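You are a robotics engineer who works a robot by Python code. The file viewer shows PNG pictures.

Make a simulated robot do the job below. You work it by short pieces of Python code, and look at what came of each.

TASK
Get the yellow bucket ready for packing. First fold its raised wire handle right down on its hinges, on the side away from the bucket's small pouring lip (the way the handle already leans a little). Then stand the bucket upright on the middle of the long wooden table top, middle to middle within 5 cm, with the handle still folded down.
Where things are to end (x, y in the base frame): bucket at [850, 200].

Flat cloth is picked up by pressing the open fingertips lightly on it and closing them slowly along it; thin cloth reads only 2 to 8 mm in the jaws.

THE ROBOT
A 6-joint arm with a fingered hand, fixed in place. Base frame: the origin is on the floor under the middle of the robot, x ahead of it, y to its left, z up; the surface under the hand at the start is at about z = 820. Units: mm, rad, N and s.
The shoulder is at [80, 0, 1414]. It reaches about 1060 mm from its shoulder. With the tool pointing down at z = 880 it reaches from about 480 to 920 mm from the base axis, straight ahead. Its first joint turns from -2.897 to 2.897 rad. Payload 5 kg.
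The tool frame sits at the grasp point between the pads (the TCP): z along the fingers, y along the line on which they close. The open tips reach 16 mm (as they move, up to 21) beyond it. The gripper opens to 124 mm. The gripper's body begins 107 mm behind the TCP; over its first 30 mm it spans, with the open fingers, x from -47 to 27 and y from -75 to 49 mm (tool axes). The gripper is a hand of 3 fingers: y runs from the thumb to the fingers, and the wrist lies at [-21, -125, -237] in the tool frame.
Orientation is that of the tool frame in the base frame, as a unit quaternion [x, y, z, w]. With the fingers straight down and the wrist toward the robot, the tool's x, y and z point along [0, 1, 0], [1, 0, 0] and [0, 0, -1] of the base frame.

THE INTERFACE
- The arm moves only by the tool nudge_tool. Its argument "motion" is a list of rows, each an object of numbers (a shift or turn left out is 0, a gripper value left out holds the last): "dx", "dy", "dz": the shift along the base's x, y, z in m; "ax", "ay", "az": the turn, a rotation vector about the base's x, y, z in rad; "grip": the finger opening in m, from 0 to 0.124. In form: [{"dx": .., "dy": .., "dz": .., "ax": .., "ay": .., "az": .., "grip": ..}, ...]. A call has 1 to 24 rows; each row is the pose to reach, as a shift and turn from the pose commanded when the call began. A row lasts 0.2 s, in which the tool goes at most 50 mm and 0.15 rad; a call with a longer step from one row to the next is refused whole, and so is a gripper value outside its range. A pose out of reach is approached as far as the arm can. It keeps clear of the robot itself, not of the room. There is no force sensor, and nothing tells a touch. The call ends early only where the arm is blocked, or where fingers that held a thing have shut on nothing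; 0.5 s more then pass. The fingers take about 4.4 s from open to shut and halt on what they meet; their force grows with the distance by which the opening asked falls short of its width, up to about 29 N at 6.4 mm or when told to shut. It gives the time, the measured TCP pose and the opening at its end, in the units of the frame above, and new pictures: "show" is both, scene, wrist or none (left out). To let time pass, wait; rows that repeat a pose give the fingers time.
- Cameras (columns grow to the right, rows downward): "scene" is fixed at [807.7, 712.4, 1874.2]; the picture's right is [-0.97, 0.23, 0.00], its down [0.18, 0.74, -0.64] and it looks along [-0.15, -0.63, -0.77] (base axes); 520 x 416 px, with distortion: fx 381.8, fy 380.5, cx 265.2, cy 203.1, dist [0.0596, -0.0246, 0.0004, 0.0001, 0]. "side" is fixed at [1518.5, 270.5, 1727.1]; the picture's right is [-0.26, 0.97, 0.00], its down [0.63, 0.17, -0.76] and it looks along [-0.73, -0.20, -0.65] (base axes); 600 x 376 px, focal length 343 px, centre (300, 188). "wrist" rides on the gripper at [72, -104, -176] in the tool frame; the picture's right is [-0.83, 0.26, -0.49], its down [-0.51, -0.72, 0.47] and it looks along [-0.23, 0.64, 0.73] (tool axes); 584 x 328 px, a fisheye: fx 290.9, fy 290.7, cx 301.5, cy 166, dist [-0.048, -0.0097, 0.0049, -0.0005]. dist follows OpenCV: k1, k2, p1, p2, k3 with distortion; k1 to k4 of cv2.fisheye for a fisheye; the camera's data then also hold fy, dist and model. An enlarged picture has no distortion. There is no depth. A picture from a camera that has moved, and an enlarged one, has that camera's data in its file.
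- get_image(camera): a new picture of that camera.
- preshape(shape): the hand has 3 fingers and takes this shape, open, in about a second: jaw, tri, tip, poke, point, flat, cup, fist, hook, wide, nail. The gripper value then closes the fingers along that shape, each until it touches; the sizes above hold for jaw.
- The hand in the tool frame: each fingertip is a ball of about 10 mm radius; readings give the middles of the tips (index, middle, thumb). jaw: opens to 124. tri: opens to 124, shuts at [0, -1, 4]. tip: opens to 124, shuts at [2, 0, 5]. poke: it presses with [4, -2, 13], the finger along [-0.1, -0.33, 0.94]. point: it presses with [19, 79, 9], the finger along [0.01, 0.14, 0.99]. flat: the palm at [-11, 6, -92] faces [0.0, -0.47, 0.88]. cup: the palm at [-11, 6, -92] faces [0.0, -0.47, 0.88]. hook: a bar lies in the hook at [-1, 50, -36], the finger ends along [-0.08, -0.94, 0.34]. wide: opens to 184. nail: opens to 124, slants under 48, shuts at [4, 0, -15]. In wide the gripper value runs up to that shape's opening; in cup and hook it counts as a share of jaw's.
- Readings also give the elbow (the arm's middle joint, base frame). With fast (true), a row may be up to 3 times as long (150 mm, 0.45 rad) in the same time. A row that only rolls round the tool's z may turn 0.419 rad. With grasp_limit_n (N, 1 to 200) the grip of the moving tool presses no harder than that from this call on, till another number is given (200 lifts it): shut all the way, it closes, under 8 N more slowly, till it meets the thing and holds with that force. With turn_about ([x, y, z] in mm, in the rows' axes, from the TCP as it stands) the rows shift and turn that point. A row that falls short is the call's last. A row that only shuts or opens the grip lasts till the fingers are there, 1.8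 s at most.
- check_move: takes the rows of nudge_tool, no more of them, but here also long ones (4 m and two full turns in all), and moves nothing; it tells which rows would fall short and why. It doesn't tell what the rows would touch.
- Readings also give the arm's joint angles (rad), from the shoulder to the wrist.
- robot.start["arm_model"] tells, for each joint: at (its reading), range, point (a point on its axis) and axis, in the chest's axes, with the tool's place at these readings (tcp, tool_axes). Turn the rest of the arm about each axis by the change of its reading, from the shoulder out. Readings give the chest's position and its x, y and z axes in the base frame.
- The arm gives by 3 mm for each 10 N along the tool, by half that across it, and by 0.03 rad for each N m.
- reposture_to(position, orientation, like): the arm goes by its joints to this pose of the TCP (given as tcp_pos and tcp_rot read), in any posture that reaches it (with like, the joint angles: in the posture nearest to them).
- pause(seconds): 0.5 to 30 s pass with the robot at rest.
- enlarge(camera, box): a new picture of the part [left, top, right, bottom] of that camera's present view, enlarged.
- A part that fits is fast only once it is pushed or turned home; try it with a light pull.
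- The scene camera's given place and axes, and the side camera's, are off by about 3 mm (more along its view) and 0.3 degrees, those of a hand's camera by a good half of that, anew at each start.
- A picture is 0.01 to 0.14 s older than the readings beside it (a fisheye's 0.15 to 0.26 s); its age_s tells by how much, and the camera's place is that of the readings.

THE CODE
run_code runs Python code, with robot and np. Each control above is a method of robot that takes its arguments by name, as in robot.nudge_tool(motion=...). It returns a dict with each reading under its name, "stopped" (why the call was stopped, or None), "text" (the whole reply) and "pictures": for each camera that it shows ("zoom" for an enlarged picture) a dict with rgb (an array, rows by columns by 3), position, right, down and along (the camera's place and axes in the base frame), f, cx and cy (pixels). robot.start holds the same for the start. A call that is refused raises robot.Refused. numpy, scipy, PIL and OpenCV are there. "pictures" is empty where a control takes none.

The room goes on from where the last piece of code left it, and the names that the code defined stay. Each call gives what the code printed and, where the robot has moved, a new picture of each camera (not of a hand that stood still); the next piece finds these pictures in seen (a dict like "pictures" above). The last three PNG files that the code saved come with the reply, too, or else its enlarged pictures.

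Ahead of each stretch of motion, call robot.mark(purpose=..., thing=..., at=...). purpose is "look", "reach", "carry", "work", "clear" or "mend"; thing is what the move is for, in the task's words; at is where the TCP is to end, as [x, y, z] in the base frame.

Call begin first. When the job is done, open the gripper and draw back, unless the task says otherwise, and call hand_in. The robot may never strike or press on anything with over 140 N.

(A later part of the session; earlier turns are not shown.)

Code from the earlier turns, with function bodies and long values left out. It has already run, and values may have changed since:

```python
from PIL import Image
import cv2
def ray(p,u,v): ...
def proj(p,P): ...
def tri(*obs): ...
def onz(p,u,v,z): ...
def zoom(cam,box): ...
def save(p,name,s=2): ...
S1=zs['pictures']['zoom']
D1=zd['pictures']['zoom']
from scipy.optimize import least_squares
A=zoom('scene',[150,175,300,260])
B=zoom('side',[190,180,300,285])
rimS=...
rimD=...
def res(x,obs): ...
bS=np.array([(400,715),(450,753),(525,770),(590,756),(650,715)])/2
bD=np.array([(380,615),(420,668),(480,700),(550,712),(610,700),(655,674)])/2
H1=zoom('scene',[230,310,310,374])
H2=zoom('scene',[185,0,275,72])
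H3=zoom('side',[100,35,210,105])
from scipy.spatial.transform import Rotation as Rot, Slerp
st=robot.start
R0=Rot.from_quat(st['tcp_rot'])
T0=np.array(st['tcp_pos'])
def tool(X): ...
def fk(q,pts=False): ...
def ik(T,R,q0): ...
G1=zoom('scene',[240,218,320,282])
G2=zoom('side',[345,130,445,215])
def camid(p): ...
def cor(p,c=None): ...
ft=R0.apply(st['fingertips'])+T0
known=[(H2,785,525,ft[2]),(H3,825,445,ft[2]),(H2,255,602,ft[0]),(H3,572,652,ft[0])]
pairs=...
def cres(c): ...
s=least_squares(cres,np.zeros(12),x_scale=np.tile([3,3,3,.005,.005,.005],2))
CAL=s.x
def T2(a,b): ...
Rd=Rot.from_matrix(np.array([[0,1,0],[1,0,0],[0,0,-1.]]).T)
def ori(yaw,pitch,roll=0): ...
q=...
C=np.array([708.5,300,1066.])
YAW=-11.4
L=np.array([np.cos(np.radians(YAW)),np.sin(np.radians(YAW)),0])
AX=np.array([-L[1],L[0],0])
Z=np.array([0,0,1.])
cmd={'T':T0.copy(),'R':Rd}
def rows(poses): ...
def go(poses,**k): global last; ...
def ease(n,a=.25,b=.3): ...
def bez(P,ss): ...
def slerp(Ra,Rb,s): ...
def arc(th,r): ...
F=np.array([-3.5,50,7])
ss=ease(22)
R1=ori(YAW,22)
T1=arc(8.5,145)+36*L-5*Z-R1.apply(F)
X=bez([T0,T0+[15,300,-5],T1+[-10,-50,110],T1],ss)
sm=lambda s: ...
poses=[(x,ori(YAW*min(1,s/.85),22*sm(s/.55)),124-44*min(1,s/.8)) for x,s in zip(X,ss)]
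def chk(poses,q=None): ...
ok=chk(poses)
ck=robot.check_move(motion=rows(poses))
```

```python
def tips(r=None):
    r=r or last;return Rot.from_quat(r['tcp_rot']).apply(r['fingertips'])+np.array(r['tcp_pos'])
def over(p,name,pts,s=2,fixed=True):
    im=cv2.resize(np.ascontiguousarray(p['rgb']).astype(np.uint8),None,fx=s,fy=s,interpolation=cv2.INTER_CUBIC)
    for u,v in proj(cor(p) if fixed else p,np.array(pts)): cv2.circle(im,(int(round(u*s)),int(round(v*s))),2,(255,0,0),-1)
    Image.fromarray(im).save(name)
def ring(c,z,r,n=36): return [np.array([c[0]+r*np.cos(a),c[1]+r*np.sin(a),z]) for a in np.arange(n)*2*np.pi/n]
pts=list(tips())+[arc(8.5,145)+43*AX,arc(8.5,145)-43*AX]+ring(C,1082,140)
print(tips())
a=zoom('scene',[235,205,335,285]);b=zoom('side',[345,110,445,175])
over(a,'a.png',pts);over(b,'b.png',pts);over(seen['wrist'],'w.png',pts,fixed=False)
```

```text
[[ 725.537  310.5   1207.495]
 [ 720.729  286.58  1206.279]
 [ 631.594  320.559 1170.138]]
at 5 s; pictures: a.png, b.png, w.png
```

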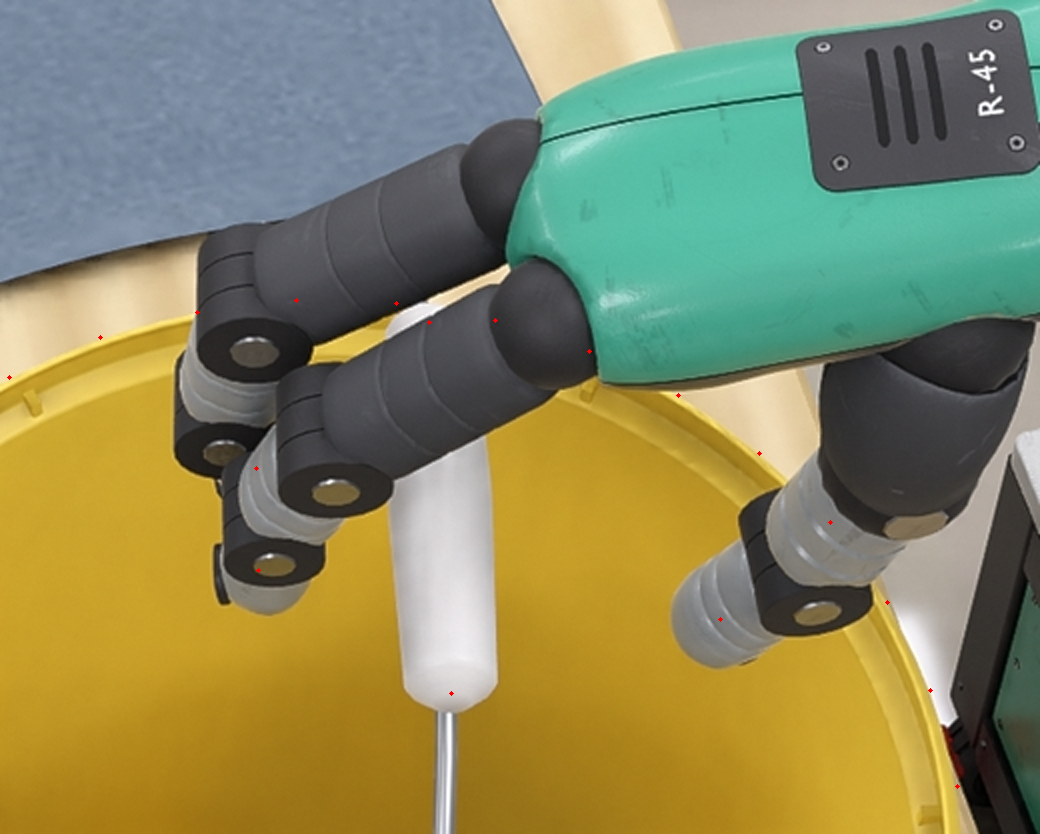

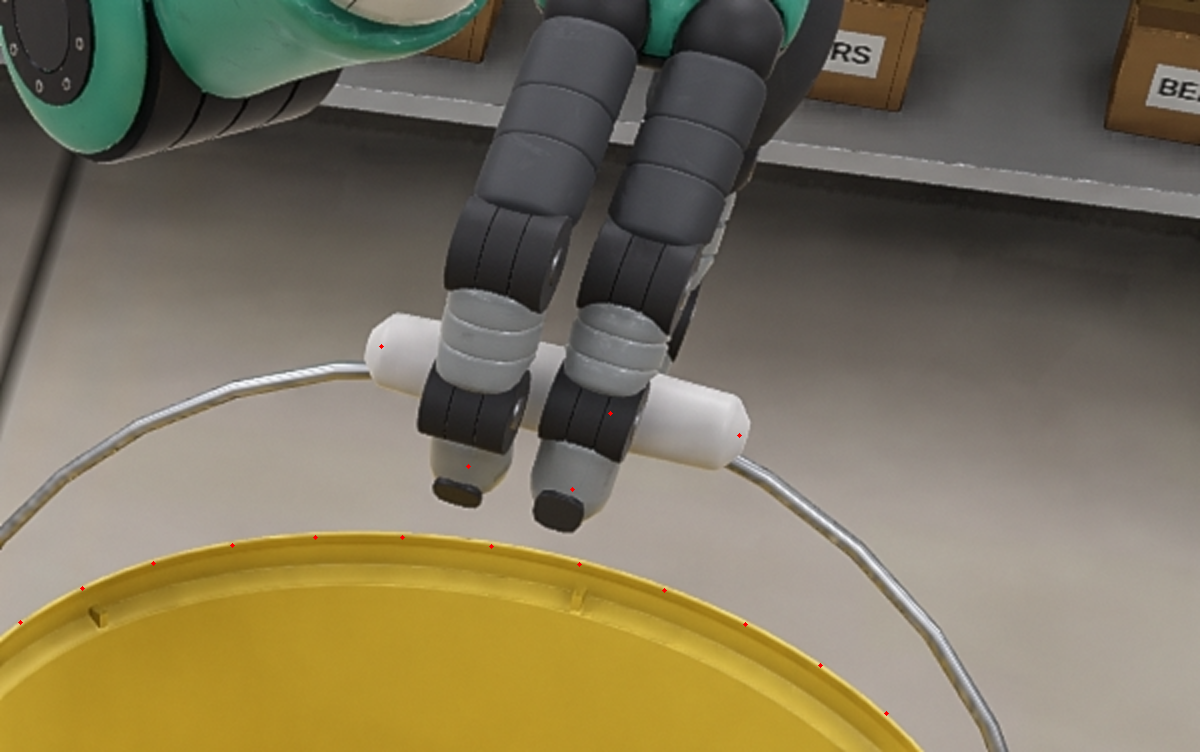

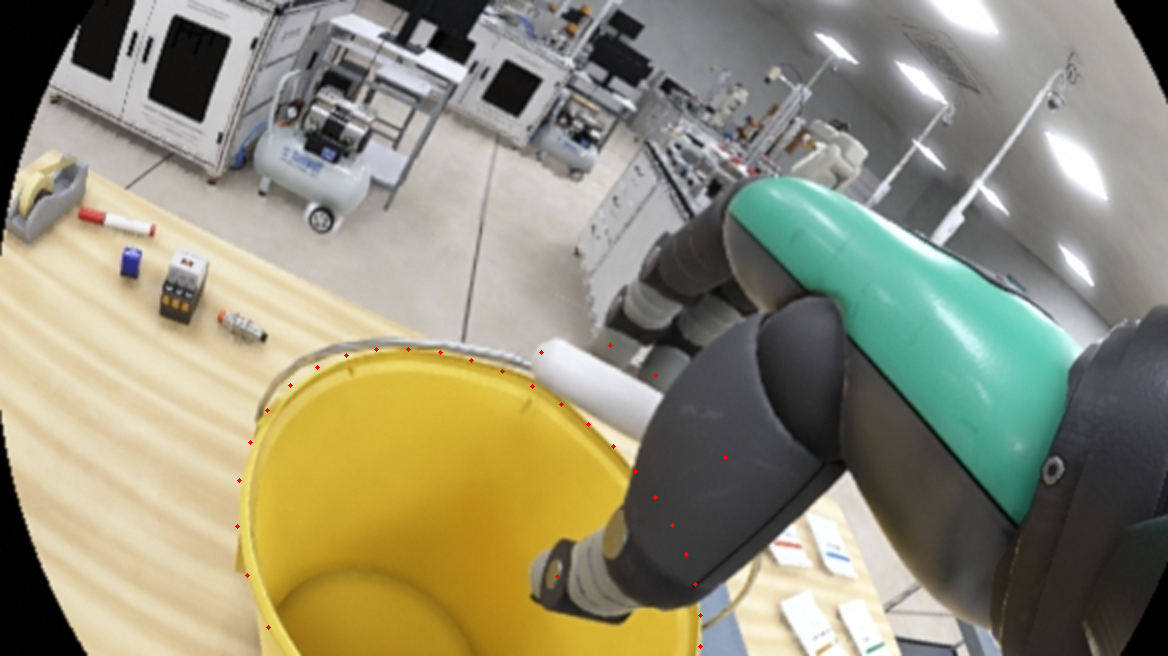

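```python
F=np.array([-3.3,50,5.2])
v=cmd['T']+cmd['R'].apply(F)-C;th0=np.degrees(np.arctan2(-v@L,v[2]));r0=np.hypot(v@L,v[2]);print(th0,r0)
poses=[]
for s in ease(16,.2,.3):
    R=ori(YAW,22+10*s);poses.append((arc(th0+(67-th0)*s,r0+(146-r0)*s)-R.apply(F),R,None))
if chk(poses):
    robot.mark(purpose='work',thing="bucket's wire handle",at=poses[-1][0].round().tolist())
    go(poses)
    pts=list(tips())+[arc(75,145)+43*AX,arc(75,145)-43*AX]+ring(C,1082,140)
    a=zoom('scene',[255,235,385,360]);b=zoom('side',[325,125,445,225])
    over(a,'a.png',pts);over(b,'b.png',pts)
```

```text
-5.664308113977593 140.76354471414376
min [-1.023  0.218  0.     1.934 -1.07  -1.689  0.479] max [-0.706  0.586  0.     2.116 -0.746 -1.578  0.764] err 0.0
t: 8.4
tcp_pos: [534.7, 338.2, 1102.3]
tcp_rot: [0.743, 0.61, 0.175, 0.211]
gripper_width: 82.9
shape: jaw
fingertips: [[8.9, 50.2, 4.7], [-15.5, 49.8, 5.8], [0.0, -51.0, 3.6]]
joint angles: [-1.019, 0.218, 0.0, 2.1, -1.066, -1.576, 0.761]
elbow: [147.7, 110.1, 1017.0]
joints allow a turn about the tool's z of: [0.698, -2.094]
chest position: [-0.1, 0.1, 1412.8]
chest axes: [[1.0, 0.0, 0.0], [0.0, 1.0, 0.0], [0.0, 0.0, 1.0]]
stopped None cmd [ 533.143  338.725 1100.961] err [ 1.557 -0.525  1.339] [0.003 0.002 0.004]
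at 8 s; pictures: scene, wrist, side, a.png, b.png
```

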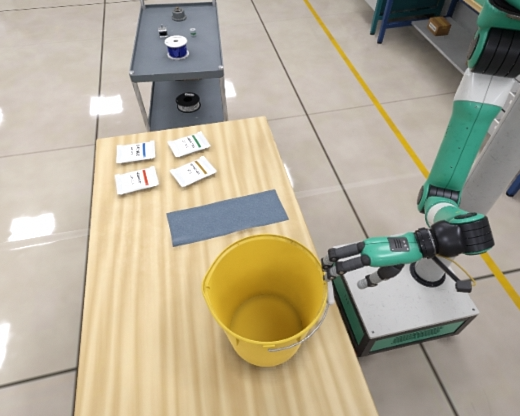

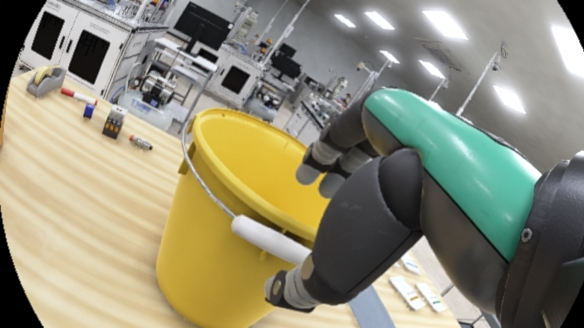

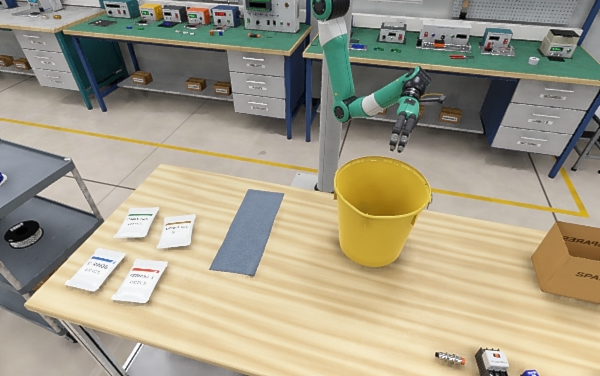

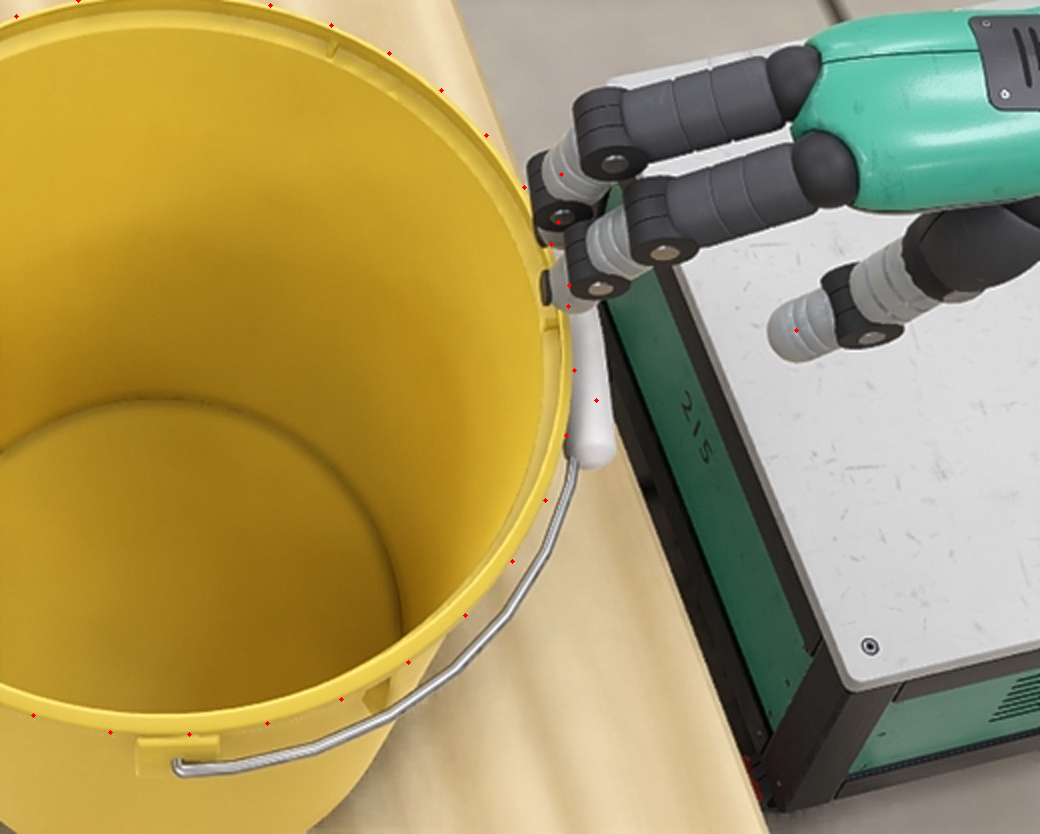

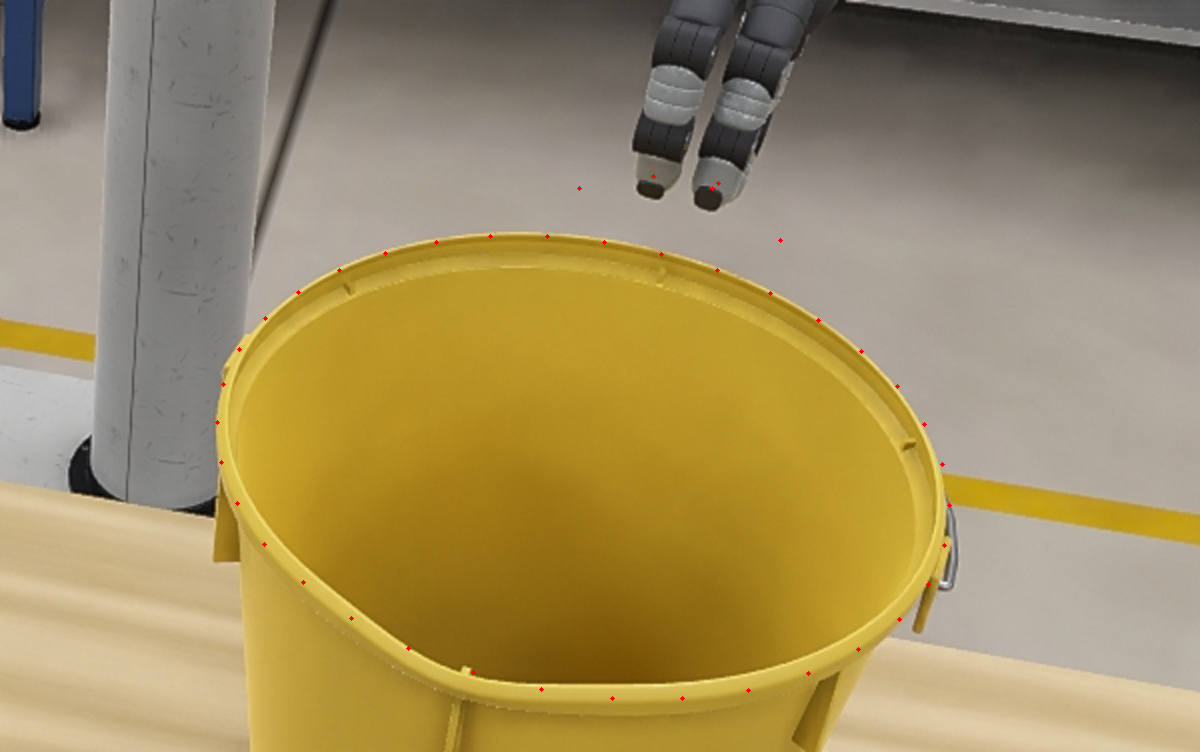

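```python
W=seen['wrist']
X,e=tri((cor(a),590/2,446/2),(W,238,224));v=X-C
print(X,e,'angle',np.degrees(np.arctan2(-v@L,v[2])),np.hypot(v@L,v[2]),v@AX)
wz=zoom('wrist',[130,95,380,328])
hp=[C+AX*147*np.sin(t)+(arc(100,151)-C)*np.cos(t) for t in np.radians(np.arange(-90,91,10))]
over(wz,'w.png',hp+ring(C,1082,140)+ring(C,820,102),fixed=False)
Rn=Rot.from_quat(last['tcp_rot']);Tn=np.array(last['tcp_pos'])
def ontoolx(p,u,v,x):
    o,d=ray(cor(p),u/2,v/2);o=Rn.inv().apply(o-Tn);d=Rn.inv().apply(d);return o+d*(x-o[0])/d[0]
print(ontoolx(a,666,252,24),ontoolx(a,600,288,21),ontoolx(a,873,338,14))
```

```text
[ 573.286  365.846 1055.062] [1.7, 1.7] angle 94.29744696572075 145.97215545326176 37.820804064019036
[ 24.     55.446 -46.119] [ 21.     55.305 -14.516] [ 14.    -57.983 -22.962]
at 8 s; pictures: w.png
```

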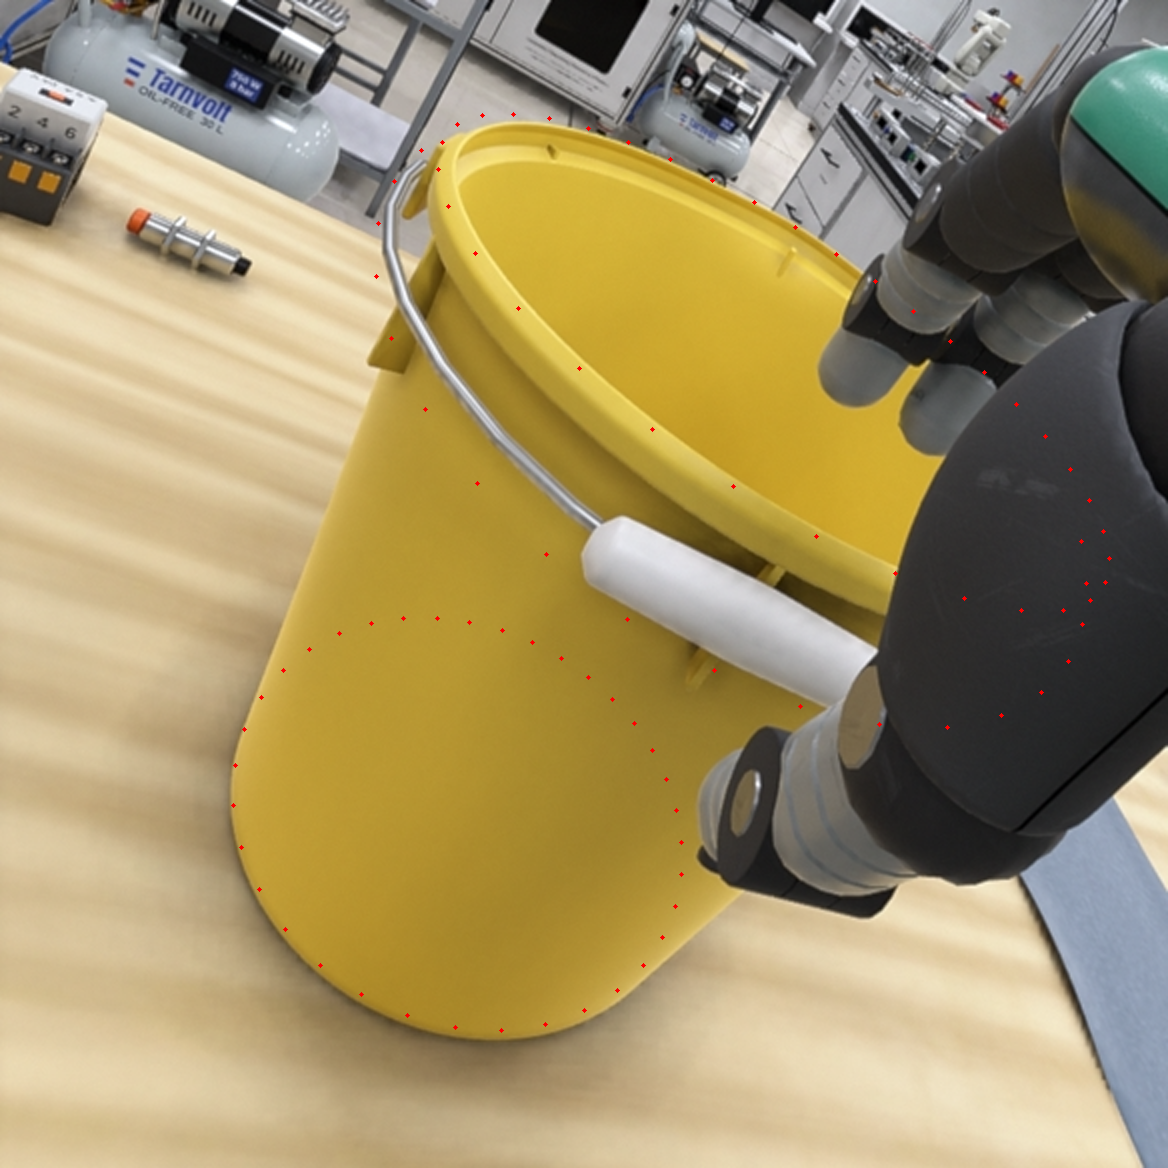

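```python
def sil(p,u,v):
    o,d=ray(p,u/2,v/2);t=np.linspace(100,1600,6000)[:,None];X=o+d*t
    r=np.linalg.norm(X[:,:2]-C[:2],axis=1);g=r-.11*(X[:,2]-1025);i=g.argmin();return round(X[i,2]),round(r[i],1),round(g[i],1)
for p,u,v in[(cor(D1),361,390),(cor(D1),371,570),(cor(D1),738,515),(cor(D1),680,635),(wz,376,380),(wz,240,750),(cor(S1),322,603),(cor(S1),727,606)]:print(sil(p,u,v))
def cyl(c,yaw,r,z): return np.array([c[0]-r*np.cos(np.radians(yaw)),c[1]-r*np.sin(np.radians(yaw)),z])
r0=np.linalg.norm(cmd['T'][:2]-C[:2]);z0=cmd['T'][2];GY=24;GP=28
poses=[]
for s in ease(11):
    y=YAW+(GY-YAW)*(1-(1-s)**1.5);R=ori(y,32+(GP-32)*s)
    T=cyl(C,y,r0+(126-r0)*(1-(1-s)**1.3),z0+(1028-z0)*s**2.2);poses.append((T,R,None))
    tp=R.apply(last['fingertips'])+T;print(np.c_[np.linalg.norm(tp[:,:2]-C[:2],axis=1),tp[:,2]].round().ravel())
chk(poses)
```

```text
(1001, np.float64(124.5), np.float64(127.1))
(834, np.float64(105.7), np.float64(126.8))
(961, np.float64(118.5), np.float64(125.5))
(840, np.float64(106.3), np.float64(126.7))
(992, np.float64(122.6), np.float64(126.2))
(807, np.float64(99.1), np.float64(123.1))
(947, np.float64(119.0), np.float64(127.6))
(946, np.float64(117.6), np.float64(126.3))
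[ 133. 1123.  133. 1122.  219. 1071.]
[ 128. 1123.  128. 1122.  214. 1071.]
[ 120. 1121.  121. 1119.  207. 1069.]
[ 112. 1116.  113. 1115.  200. 1065.]
[ 105. 1109.  106. 1108.  193. 1059.]
[  98. 1100.   99. 1099.  186. 1051.]
[  91. 1088.   92. 1087.  180. 1039.]
[  86. 1073.   87. 1072.  175. 1026.]
[  82. 1060.   83. 1059.  171. 1013.]
[  80. 1051.   81. 1050.  170. 1005.]
[  80. 1047.   81. 1046.  169. 1001.]
min [-1.005 -0.032  0.     2.132 -1.039 -1.558 -0.008] max [-0.41   0.194  0.     2.333  0.009 -1.058  0.739] err 0.0
at 8 s; pictures: none, as the robot has not moved
```

```python
def plan(GY):
    poses=[]
    for s in ease(11):
        y=YAW+(GY-YAW)*(1-(1-s)**1.5);R=ori(y,32+(GP-32)*s)
        poses.append((cyl(C,y,r0+(127-r0)*(1-(1-s)**1.3),z0+(1028-z0)*s**2.2),R,None))
    return poses
D=np.array([850-C[0],200-C[1],0])
for gy in (20,-44):
    p=plan(gy);T,R,_=p[-1];full=p+[(T+[0,0,45],R,None),(T+D/2+[0,0,45],R,None),(T+D+[0,0,45],R,None),(T+D,R,None)]
    chk(full);print(robot.check_move(motion=rows(full))['text'])
    for X in (T,T+D):
        q,e=ik(X,R,last['joint angles']);print(gy,q,fk(q,True)[2][[3,5]])
print('box corner',onz(cor(seen['side']),556,222,960),onz(cor(seen['side']),541,290,820))
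```

```text
min [-1.006 -0.034  0.     1.936 -1.042 -1.56  -0.212] max [-0.134  0.257  0.     2.317  0.228 -1.025  0.741] err 0.0
every row is in reach
fingertips at the last pose, as now bent (base frame): [[773.0, 180.0, 1048.0], [780.0, 158.0, 1048.0], [691.0, 142.0, 1002.0]]
20 [-0.48  -0.034  0.     2.227 -0.136 -1.066  0.122] [[ 102.458   11.758  996.894]
 [ 388.076  160.652 1179.091]]
20 [-0.134  0.203  0.     1.936  0.228 -1.025 -0.212] [[ 201.118   16.349 1014.465]
 [ 529.567   60.667 1179.084]]
min [-1.033  0.231  0.     1.148 -1.232 -1.883  0.776] max [-0.702  0.721  0.     2.079 -1.085 -1.593  1.344] err 0.0
every row is in reach
fingertips at the last pose, as now bent (base frame): [[799.0, 262.0, 1048.0], [783.0, 245.0, 1048.0], [729.0, 318.0, 1002.0]]
-44 [-0.967  0.634  0.     1.254 -1.192 -1.847  1.344] [[ 237.52   228.755 1102.108]
 [ 442.79   526.875 1179.143]]
-44 [-0.702  0.693  0.     1.148 -1.124 -1.596  1.284] [[ 305.594  190.949 1119.027]
 [ 584.289  426.875 1179.14 ]]
box corner [600.122 840.919 960.   ] [760.387 820.008 820.   ]
at 8 s; pictures: scene, wrist, side
```

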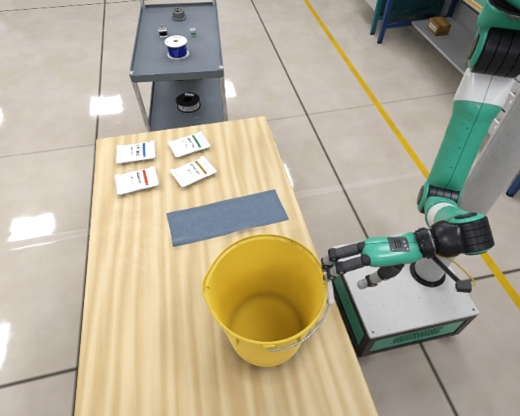

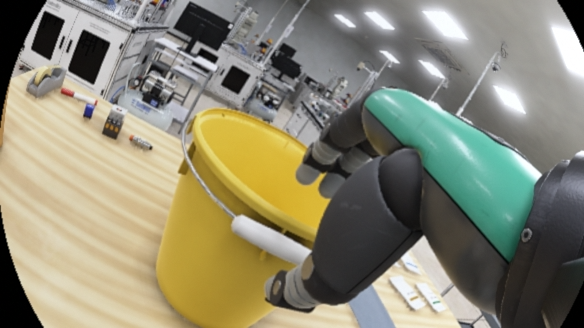

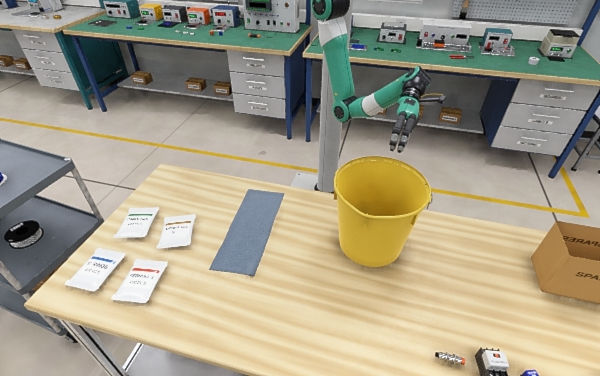

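```python
GY=-45
poses=plan(GY)
poses[-2]=poses[-2][:2]+(74,);poses[-1]=poses[-1][:2]+(68,);poses.append(poses[-1][:2]+(26,))
robot.mark(purpose='reach',thing='yellow bucket',at=poses[-1][0].round().tolist())
go(poses)
def look(c,box=[255,275,385,385]):
    global a,b,wz
    pts=list(tips())+ring(c,1082,140)+ring(c,820,102)
    a=zoom('scene',box);b=zoom('side',[285,140,465,310]);wz=zoom('wrist',[170,100,400,300])
    over(a,'a.png',pts);over(b,'b.png',pts);over(wz,'w.png',pts,fixed=False)
look(C)
```

```text
t: 12.4
tcp_pos: [618.7, 388.8, 1029.2]
tcp_rot: [0.896, 0.373, 0.091, 0.224]
gripper_width: 26.2
shape: jaw
fingertips: [[7.8, 23.2, 4.5], [-14.7, 22.9, 4.9], [0.3, -24.3, 2.8]]
joint angles: [-0.965, 0.651, 0.0, 1.223, -1.192, -1.855, 1.358]
elbow: [242.1, 232.0, 1107.9]
joints allow a turn about the tool's z of: [0.349, -2.967]
chest position: [-0.1, 0.2, 1412.8]
chest axes: [[1.0, 0.0, 0.0], [0.0, 1.0, -0.0001], [0.0, 0.0001, 1.0]]
stopped None cmd [ 618.697  389.803 1028.   ] err [ 0.003 -1.003  1.2  ] [-0.003  0.003  0.003]
at 12 s; pictures: scene, wrist, side, a.png, b.png, w.png
```

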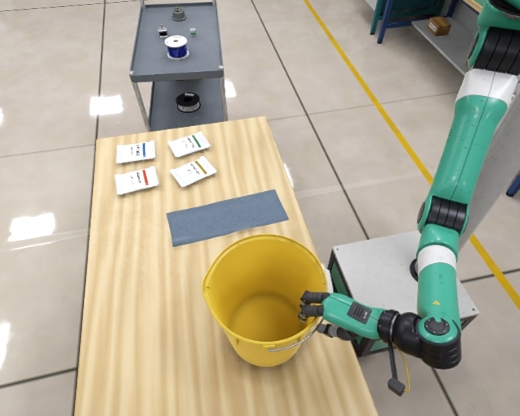

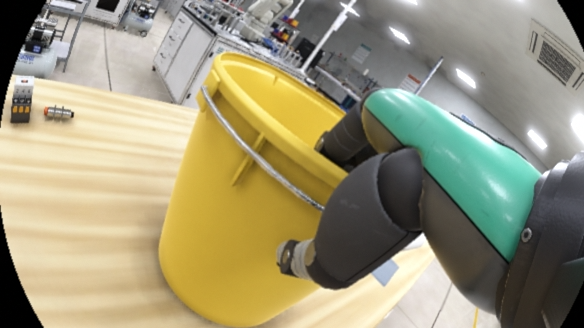

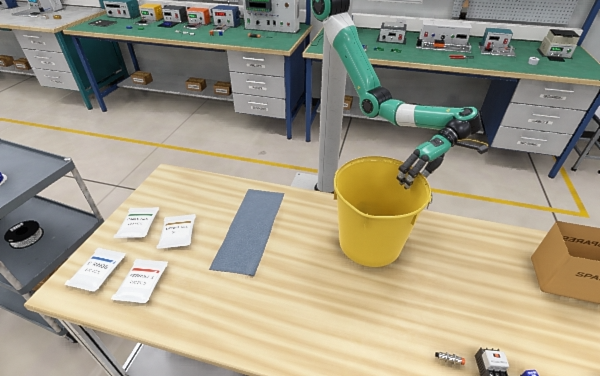

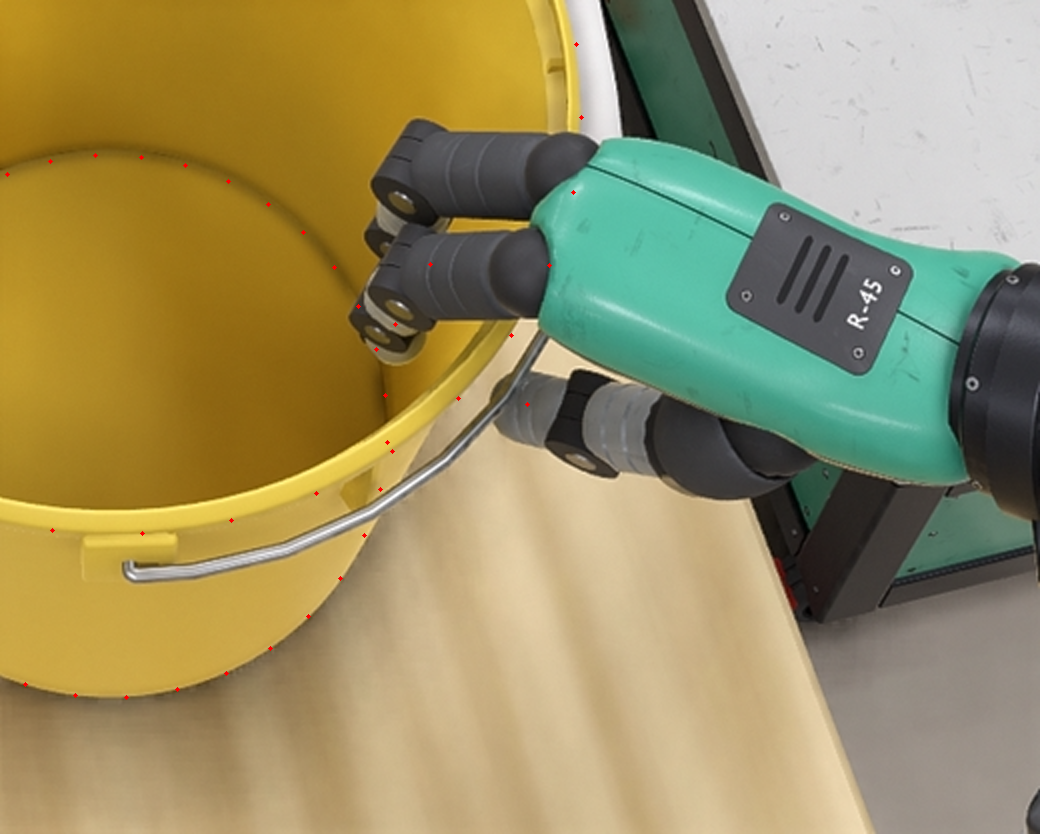

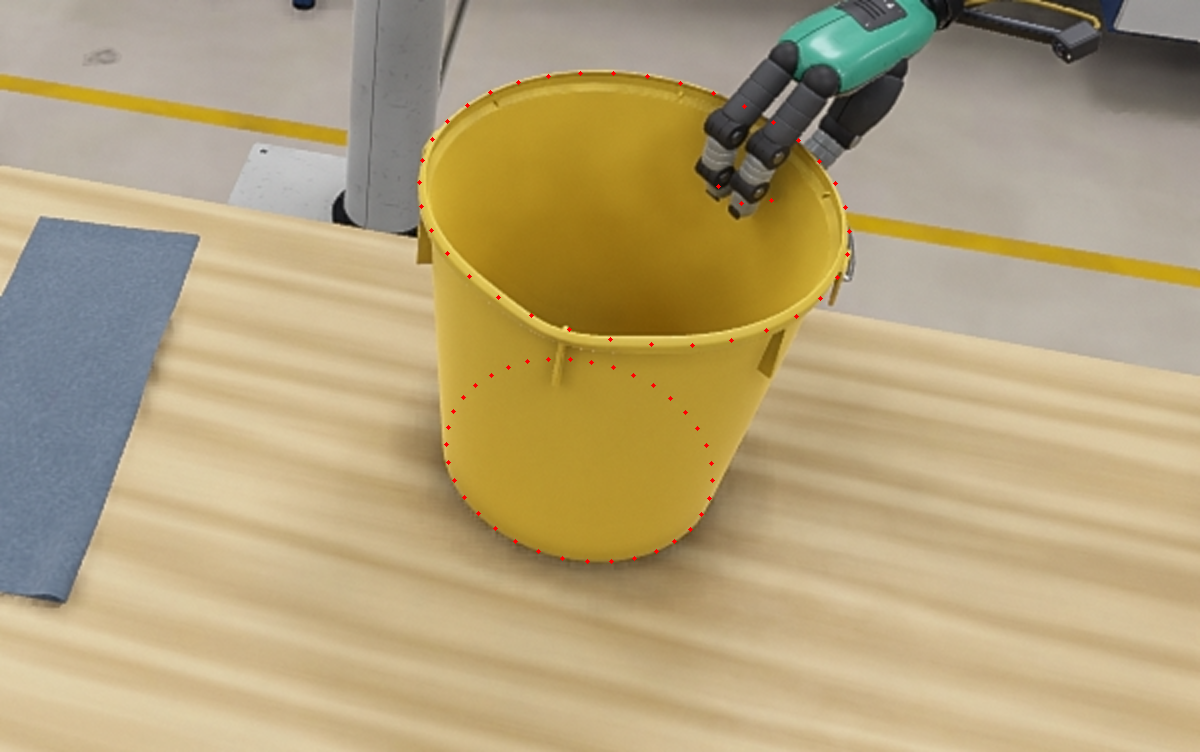

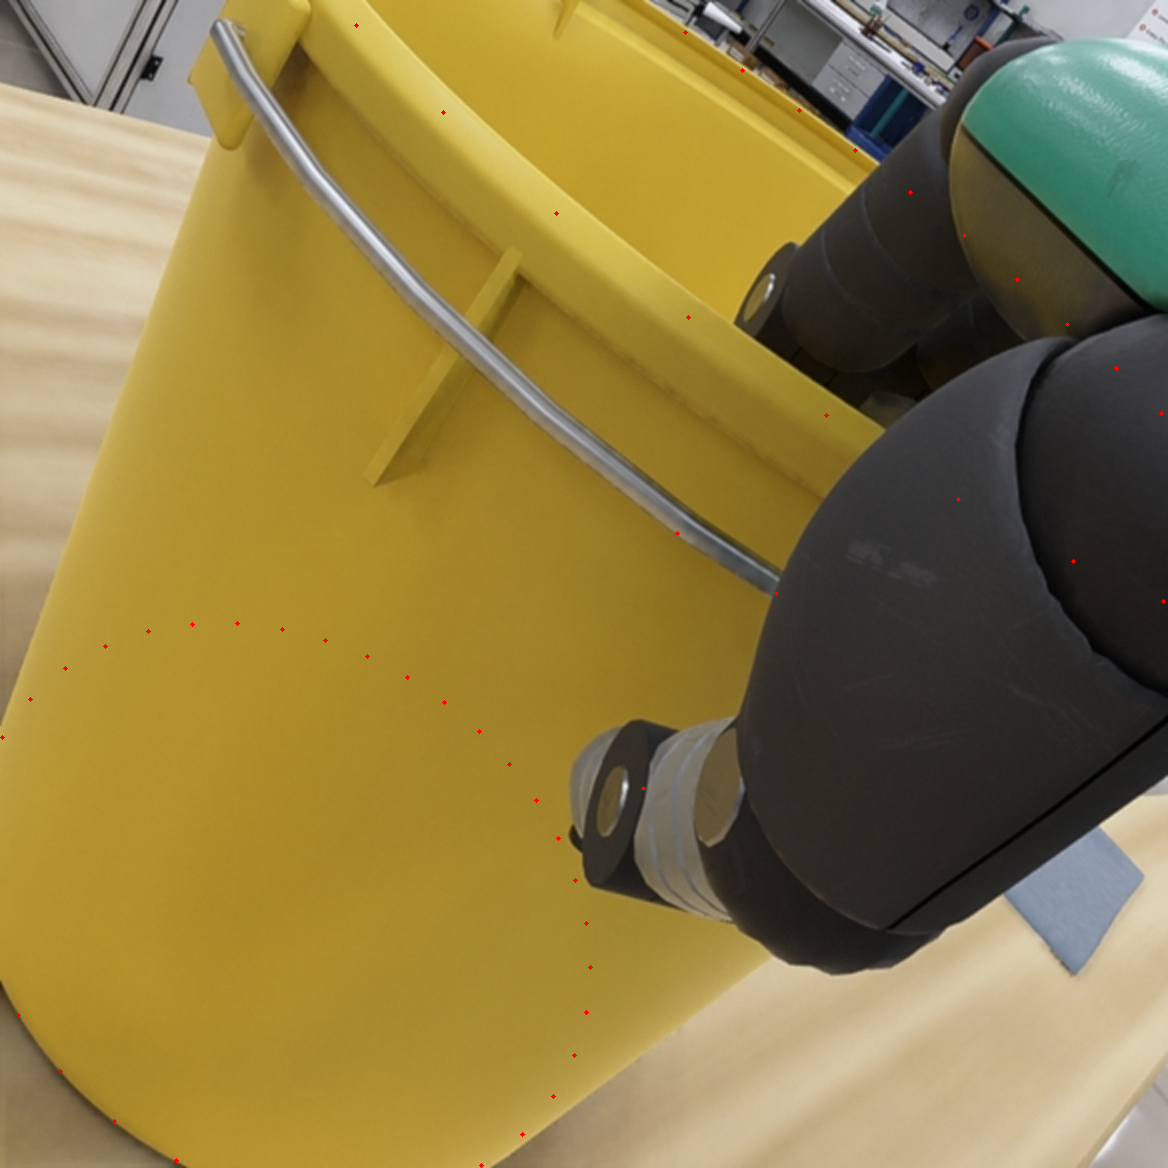

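```python
Rn=Rot.from_quat(last['tcp_rot']);Tn=np.array(last['tcp_pos'])
print('PIP',Rn.inv().apply(tri((cor(a),397/2,308/2),(wz,760/2,297/2))[0]-Tn))
go([(cmd['T'],cmd['R'],0)])
look(C)
```

```text
PIP [ 23.112  40.944 -39.486]
t: 14.7
tcp_pos: [619.0, 388.4, 1029.6]
tcp_rot: [0.896, 0.373, 0.092, 0.225]
gripper_width: 5.1
shape: jaw
fingertips: [[10.2, 8.9, 4.0], [-15.9, 10.3, 4.0], [0.8, -14.2, 3.2]]
joint angles: [-0.965, 0.653, 0.0, 1.223, -1.194, -1.857, 1.358]
elbow: [242.1, 232.0, 1107.9]
joints allow a turn about the tool's z of: [0.349, -2.967]
chest position: [0.0, 0.2, 1412.8]
chest axes: [[1.0, 0.0, -0.0001], [0.0, 1.0, -0.0001], [0.0001, 0.0001, 1.0]]
stopped None cmd [ 618.697  389.803 1028.   ] err [ 0.303 -1.403  1.6  ] [-0.004  0.001  0.003]
at 15 s; pictures: scene, wrist, side, a.png, b.png, w.png
```

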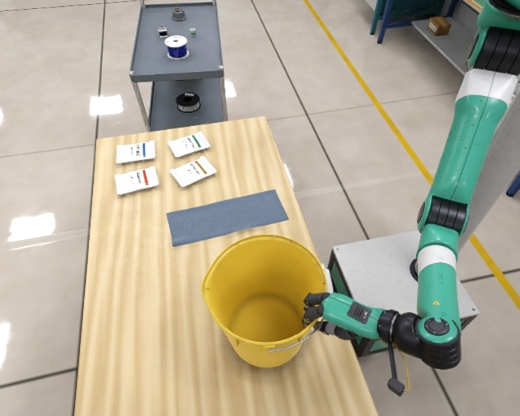

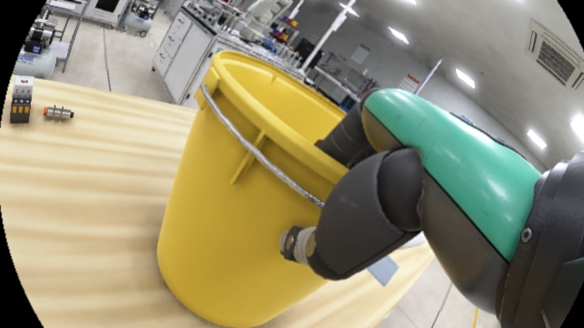

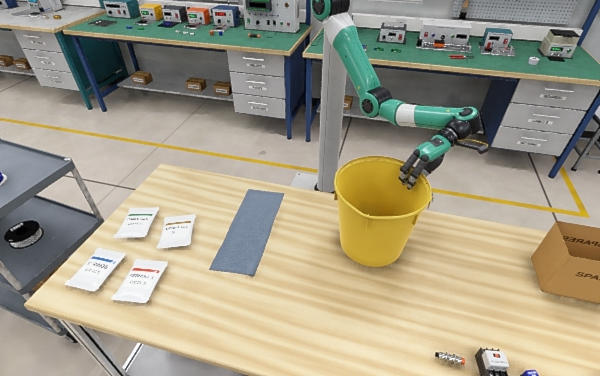

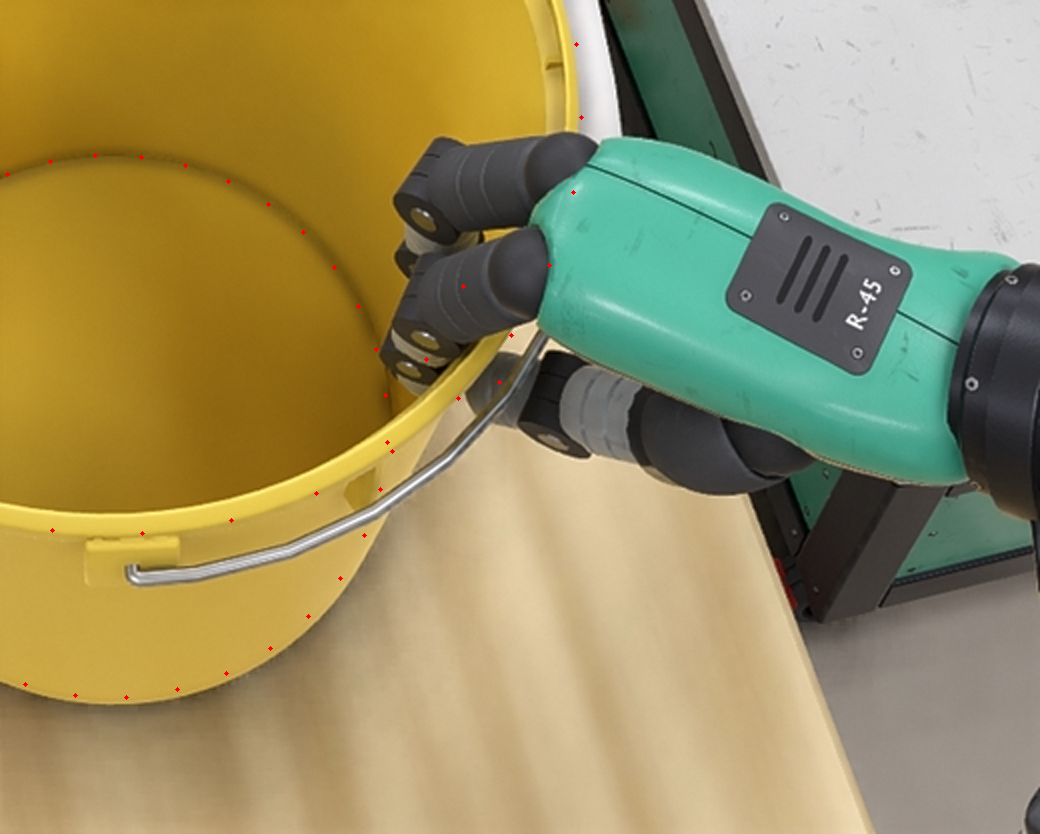

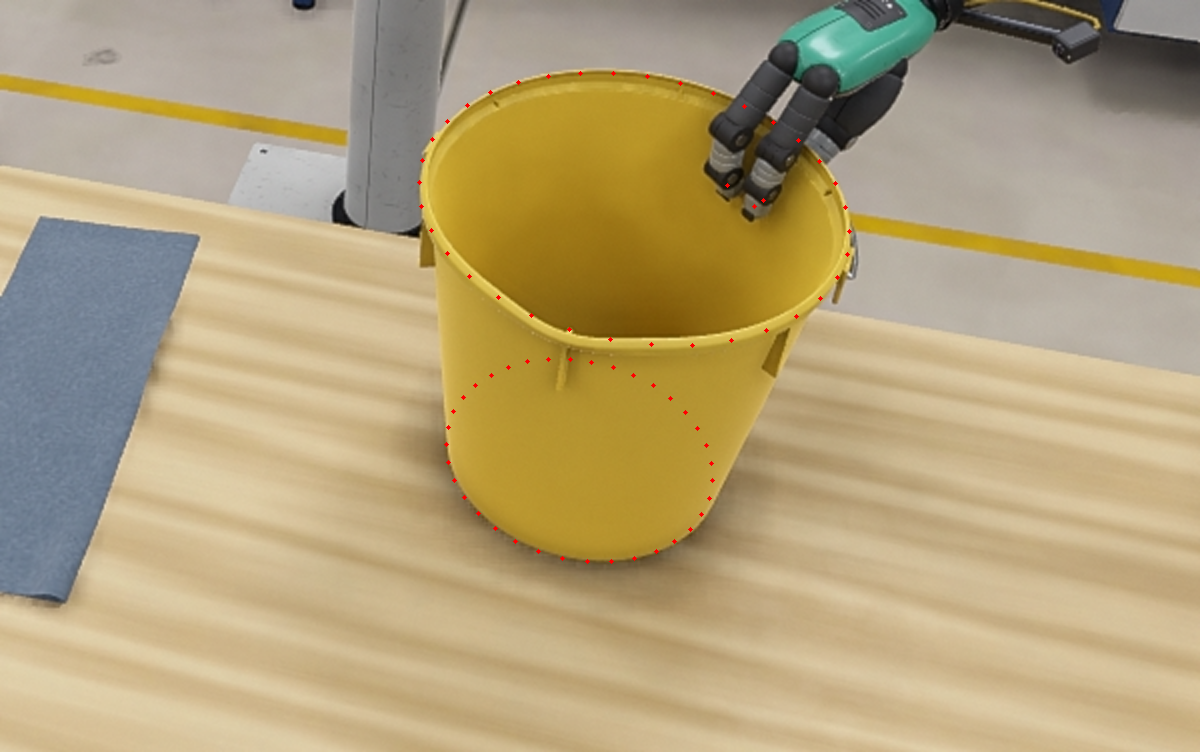

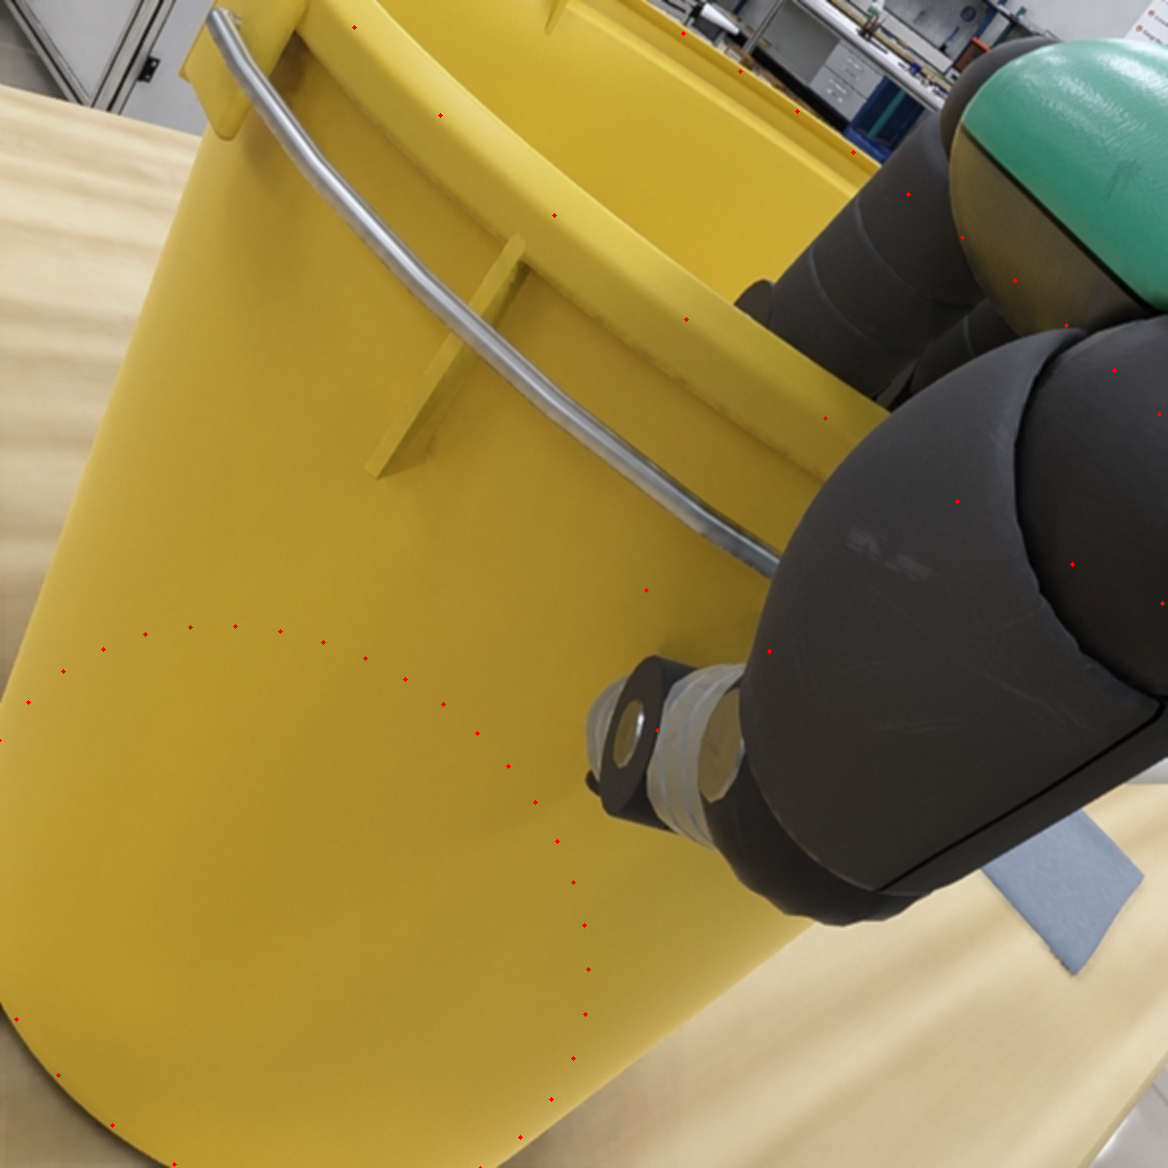

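```python
TG=cmd['T'].copy()
robot.mark(purpose='carry',thing='yellow bucket',at=(TG+D).round().tolist())
poses=[(TG+45*s*Z,ori(GY,GP+3*s),None) for s in ease(6)]
if chk(poses): go(poses)
pts=ring(C,1082+45,140)+ring(C,820+45,102)
a=zoom('scene',[185,220,385,390]);b=zoom('side',[285,125,465,295])
over(a,'a.png',pts);over(b,'b.png',pts);over(robot.get_image(camera='wrist')['pictures']['wrist'],'w.png',pts,fixed=False)
```

```text
min [-0.978  0.652  0.     1.229 -1.269 -1.878  1.279] max [-0.967  0.676  0.     1.272 -1.199 -1.859  1.355] err 0.0
t: 16.3
tcp_pos: [619.8, 390.7, 1074.1]
tcp_rot: [0.89, 0.369, 0.101, 0.247]
gripper_width: 5.1
shape: jaw
fingertips: [[10.2, 6.0, 3.6], [-15.3, 8.7, 4.1], [0.6, -15.4, 3.3]]
joint angles: [-0.977, 0.677, 0.0, 1.274, -1.267, -1.876, 1.274]
elbow: [241.4, 241.8, 1113.8]
joints allow a turn about the tool's z of: [0.175, -2.618]
chest position: [0.1, 0.3, 1412.8]
chest axes: [[1.0, 0.0, -0.0002], [0.0, 1.0, -0.0002], [0.0002, 0.0002, 1.0]]
stopped None cmd [ 618.697  389.803 1073.   ] err [1.103 0.897 1.1  ] [-0.001  0.002 -0.   ]
at 16 s; pictures: scene, wrist, side, a.png, b.png, w.png
```

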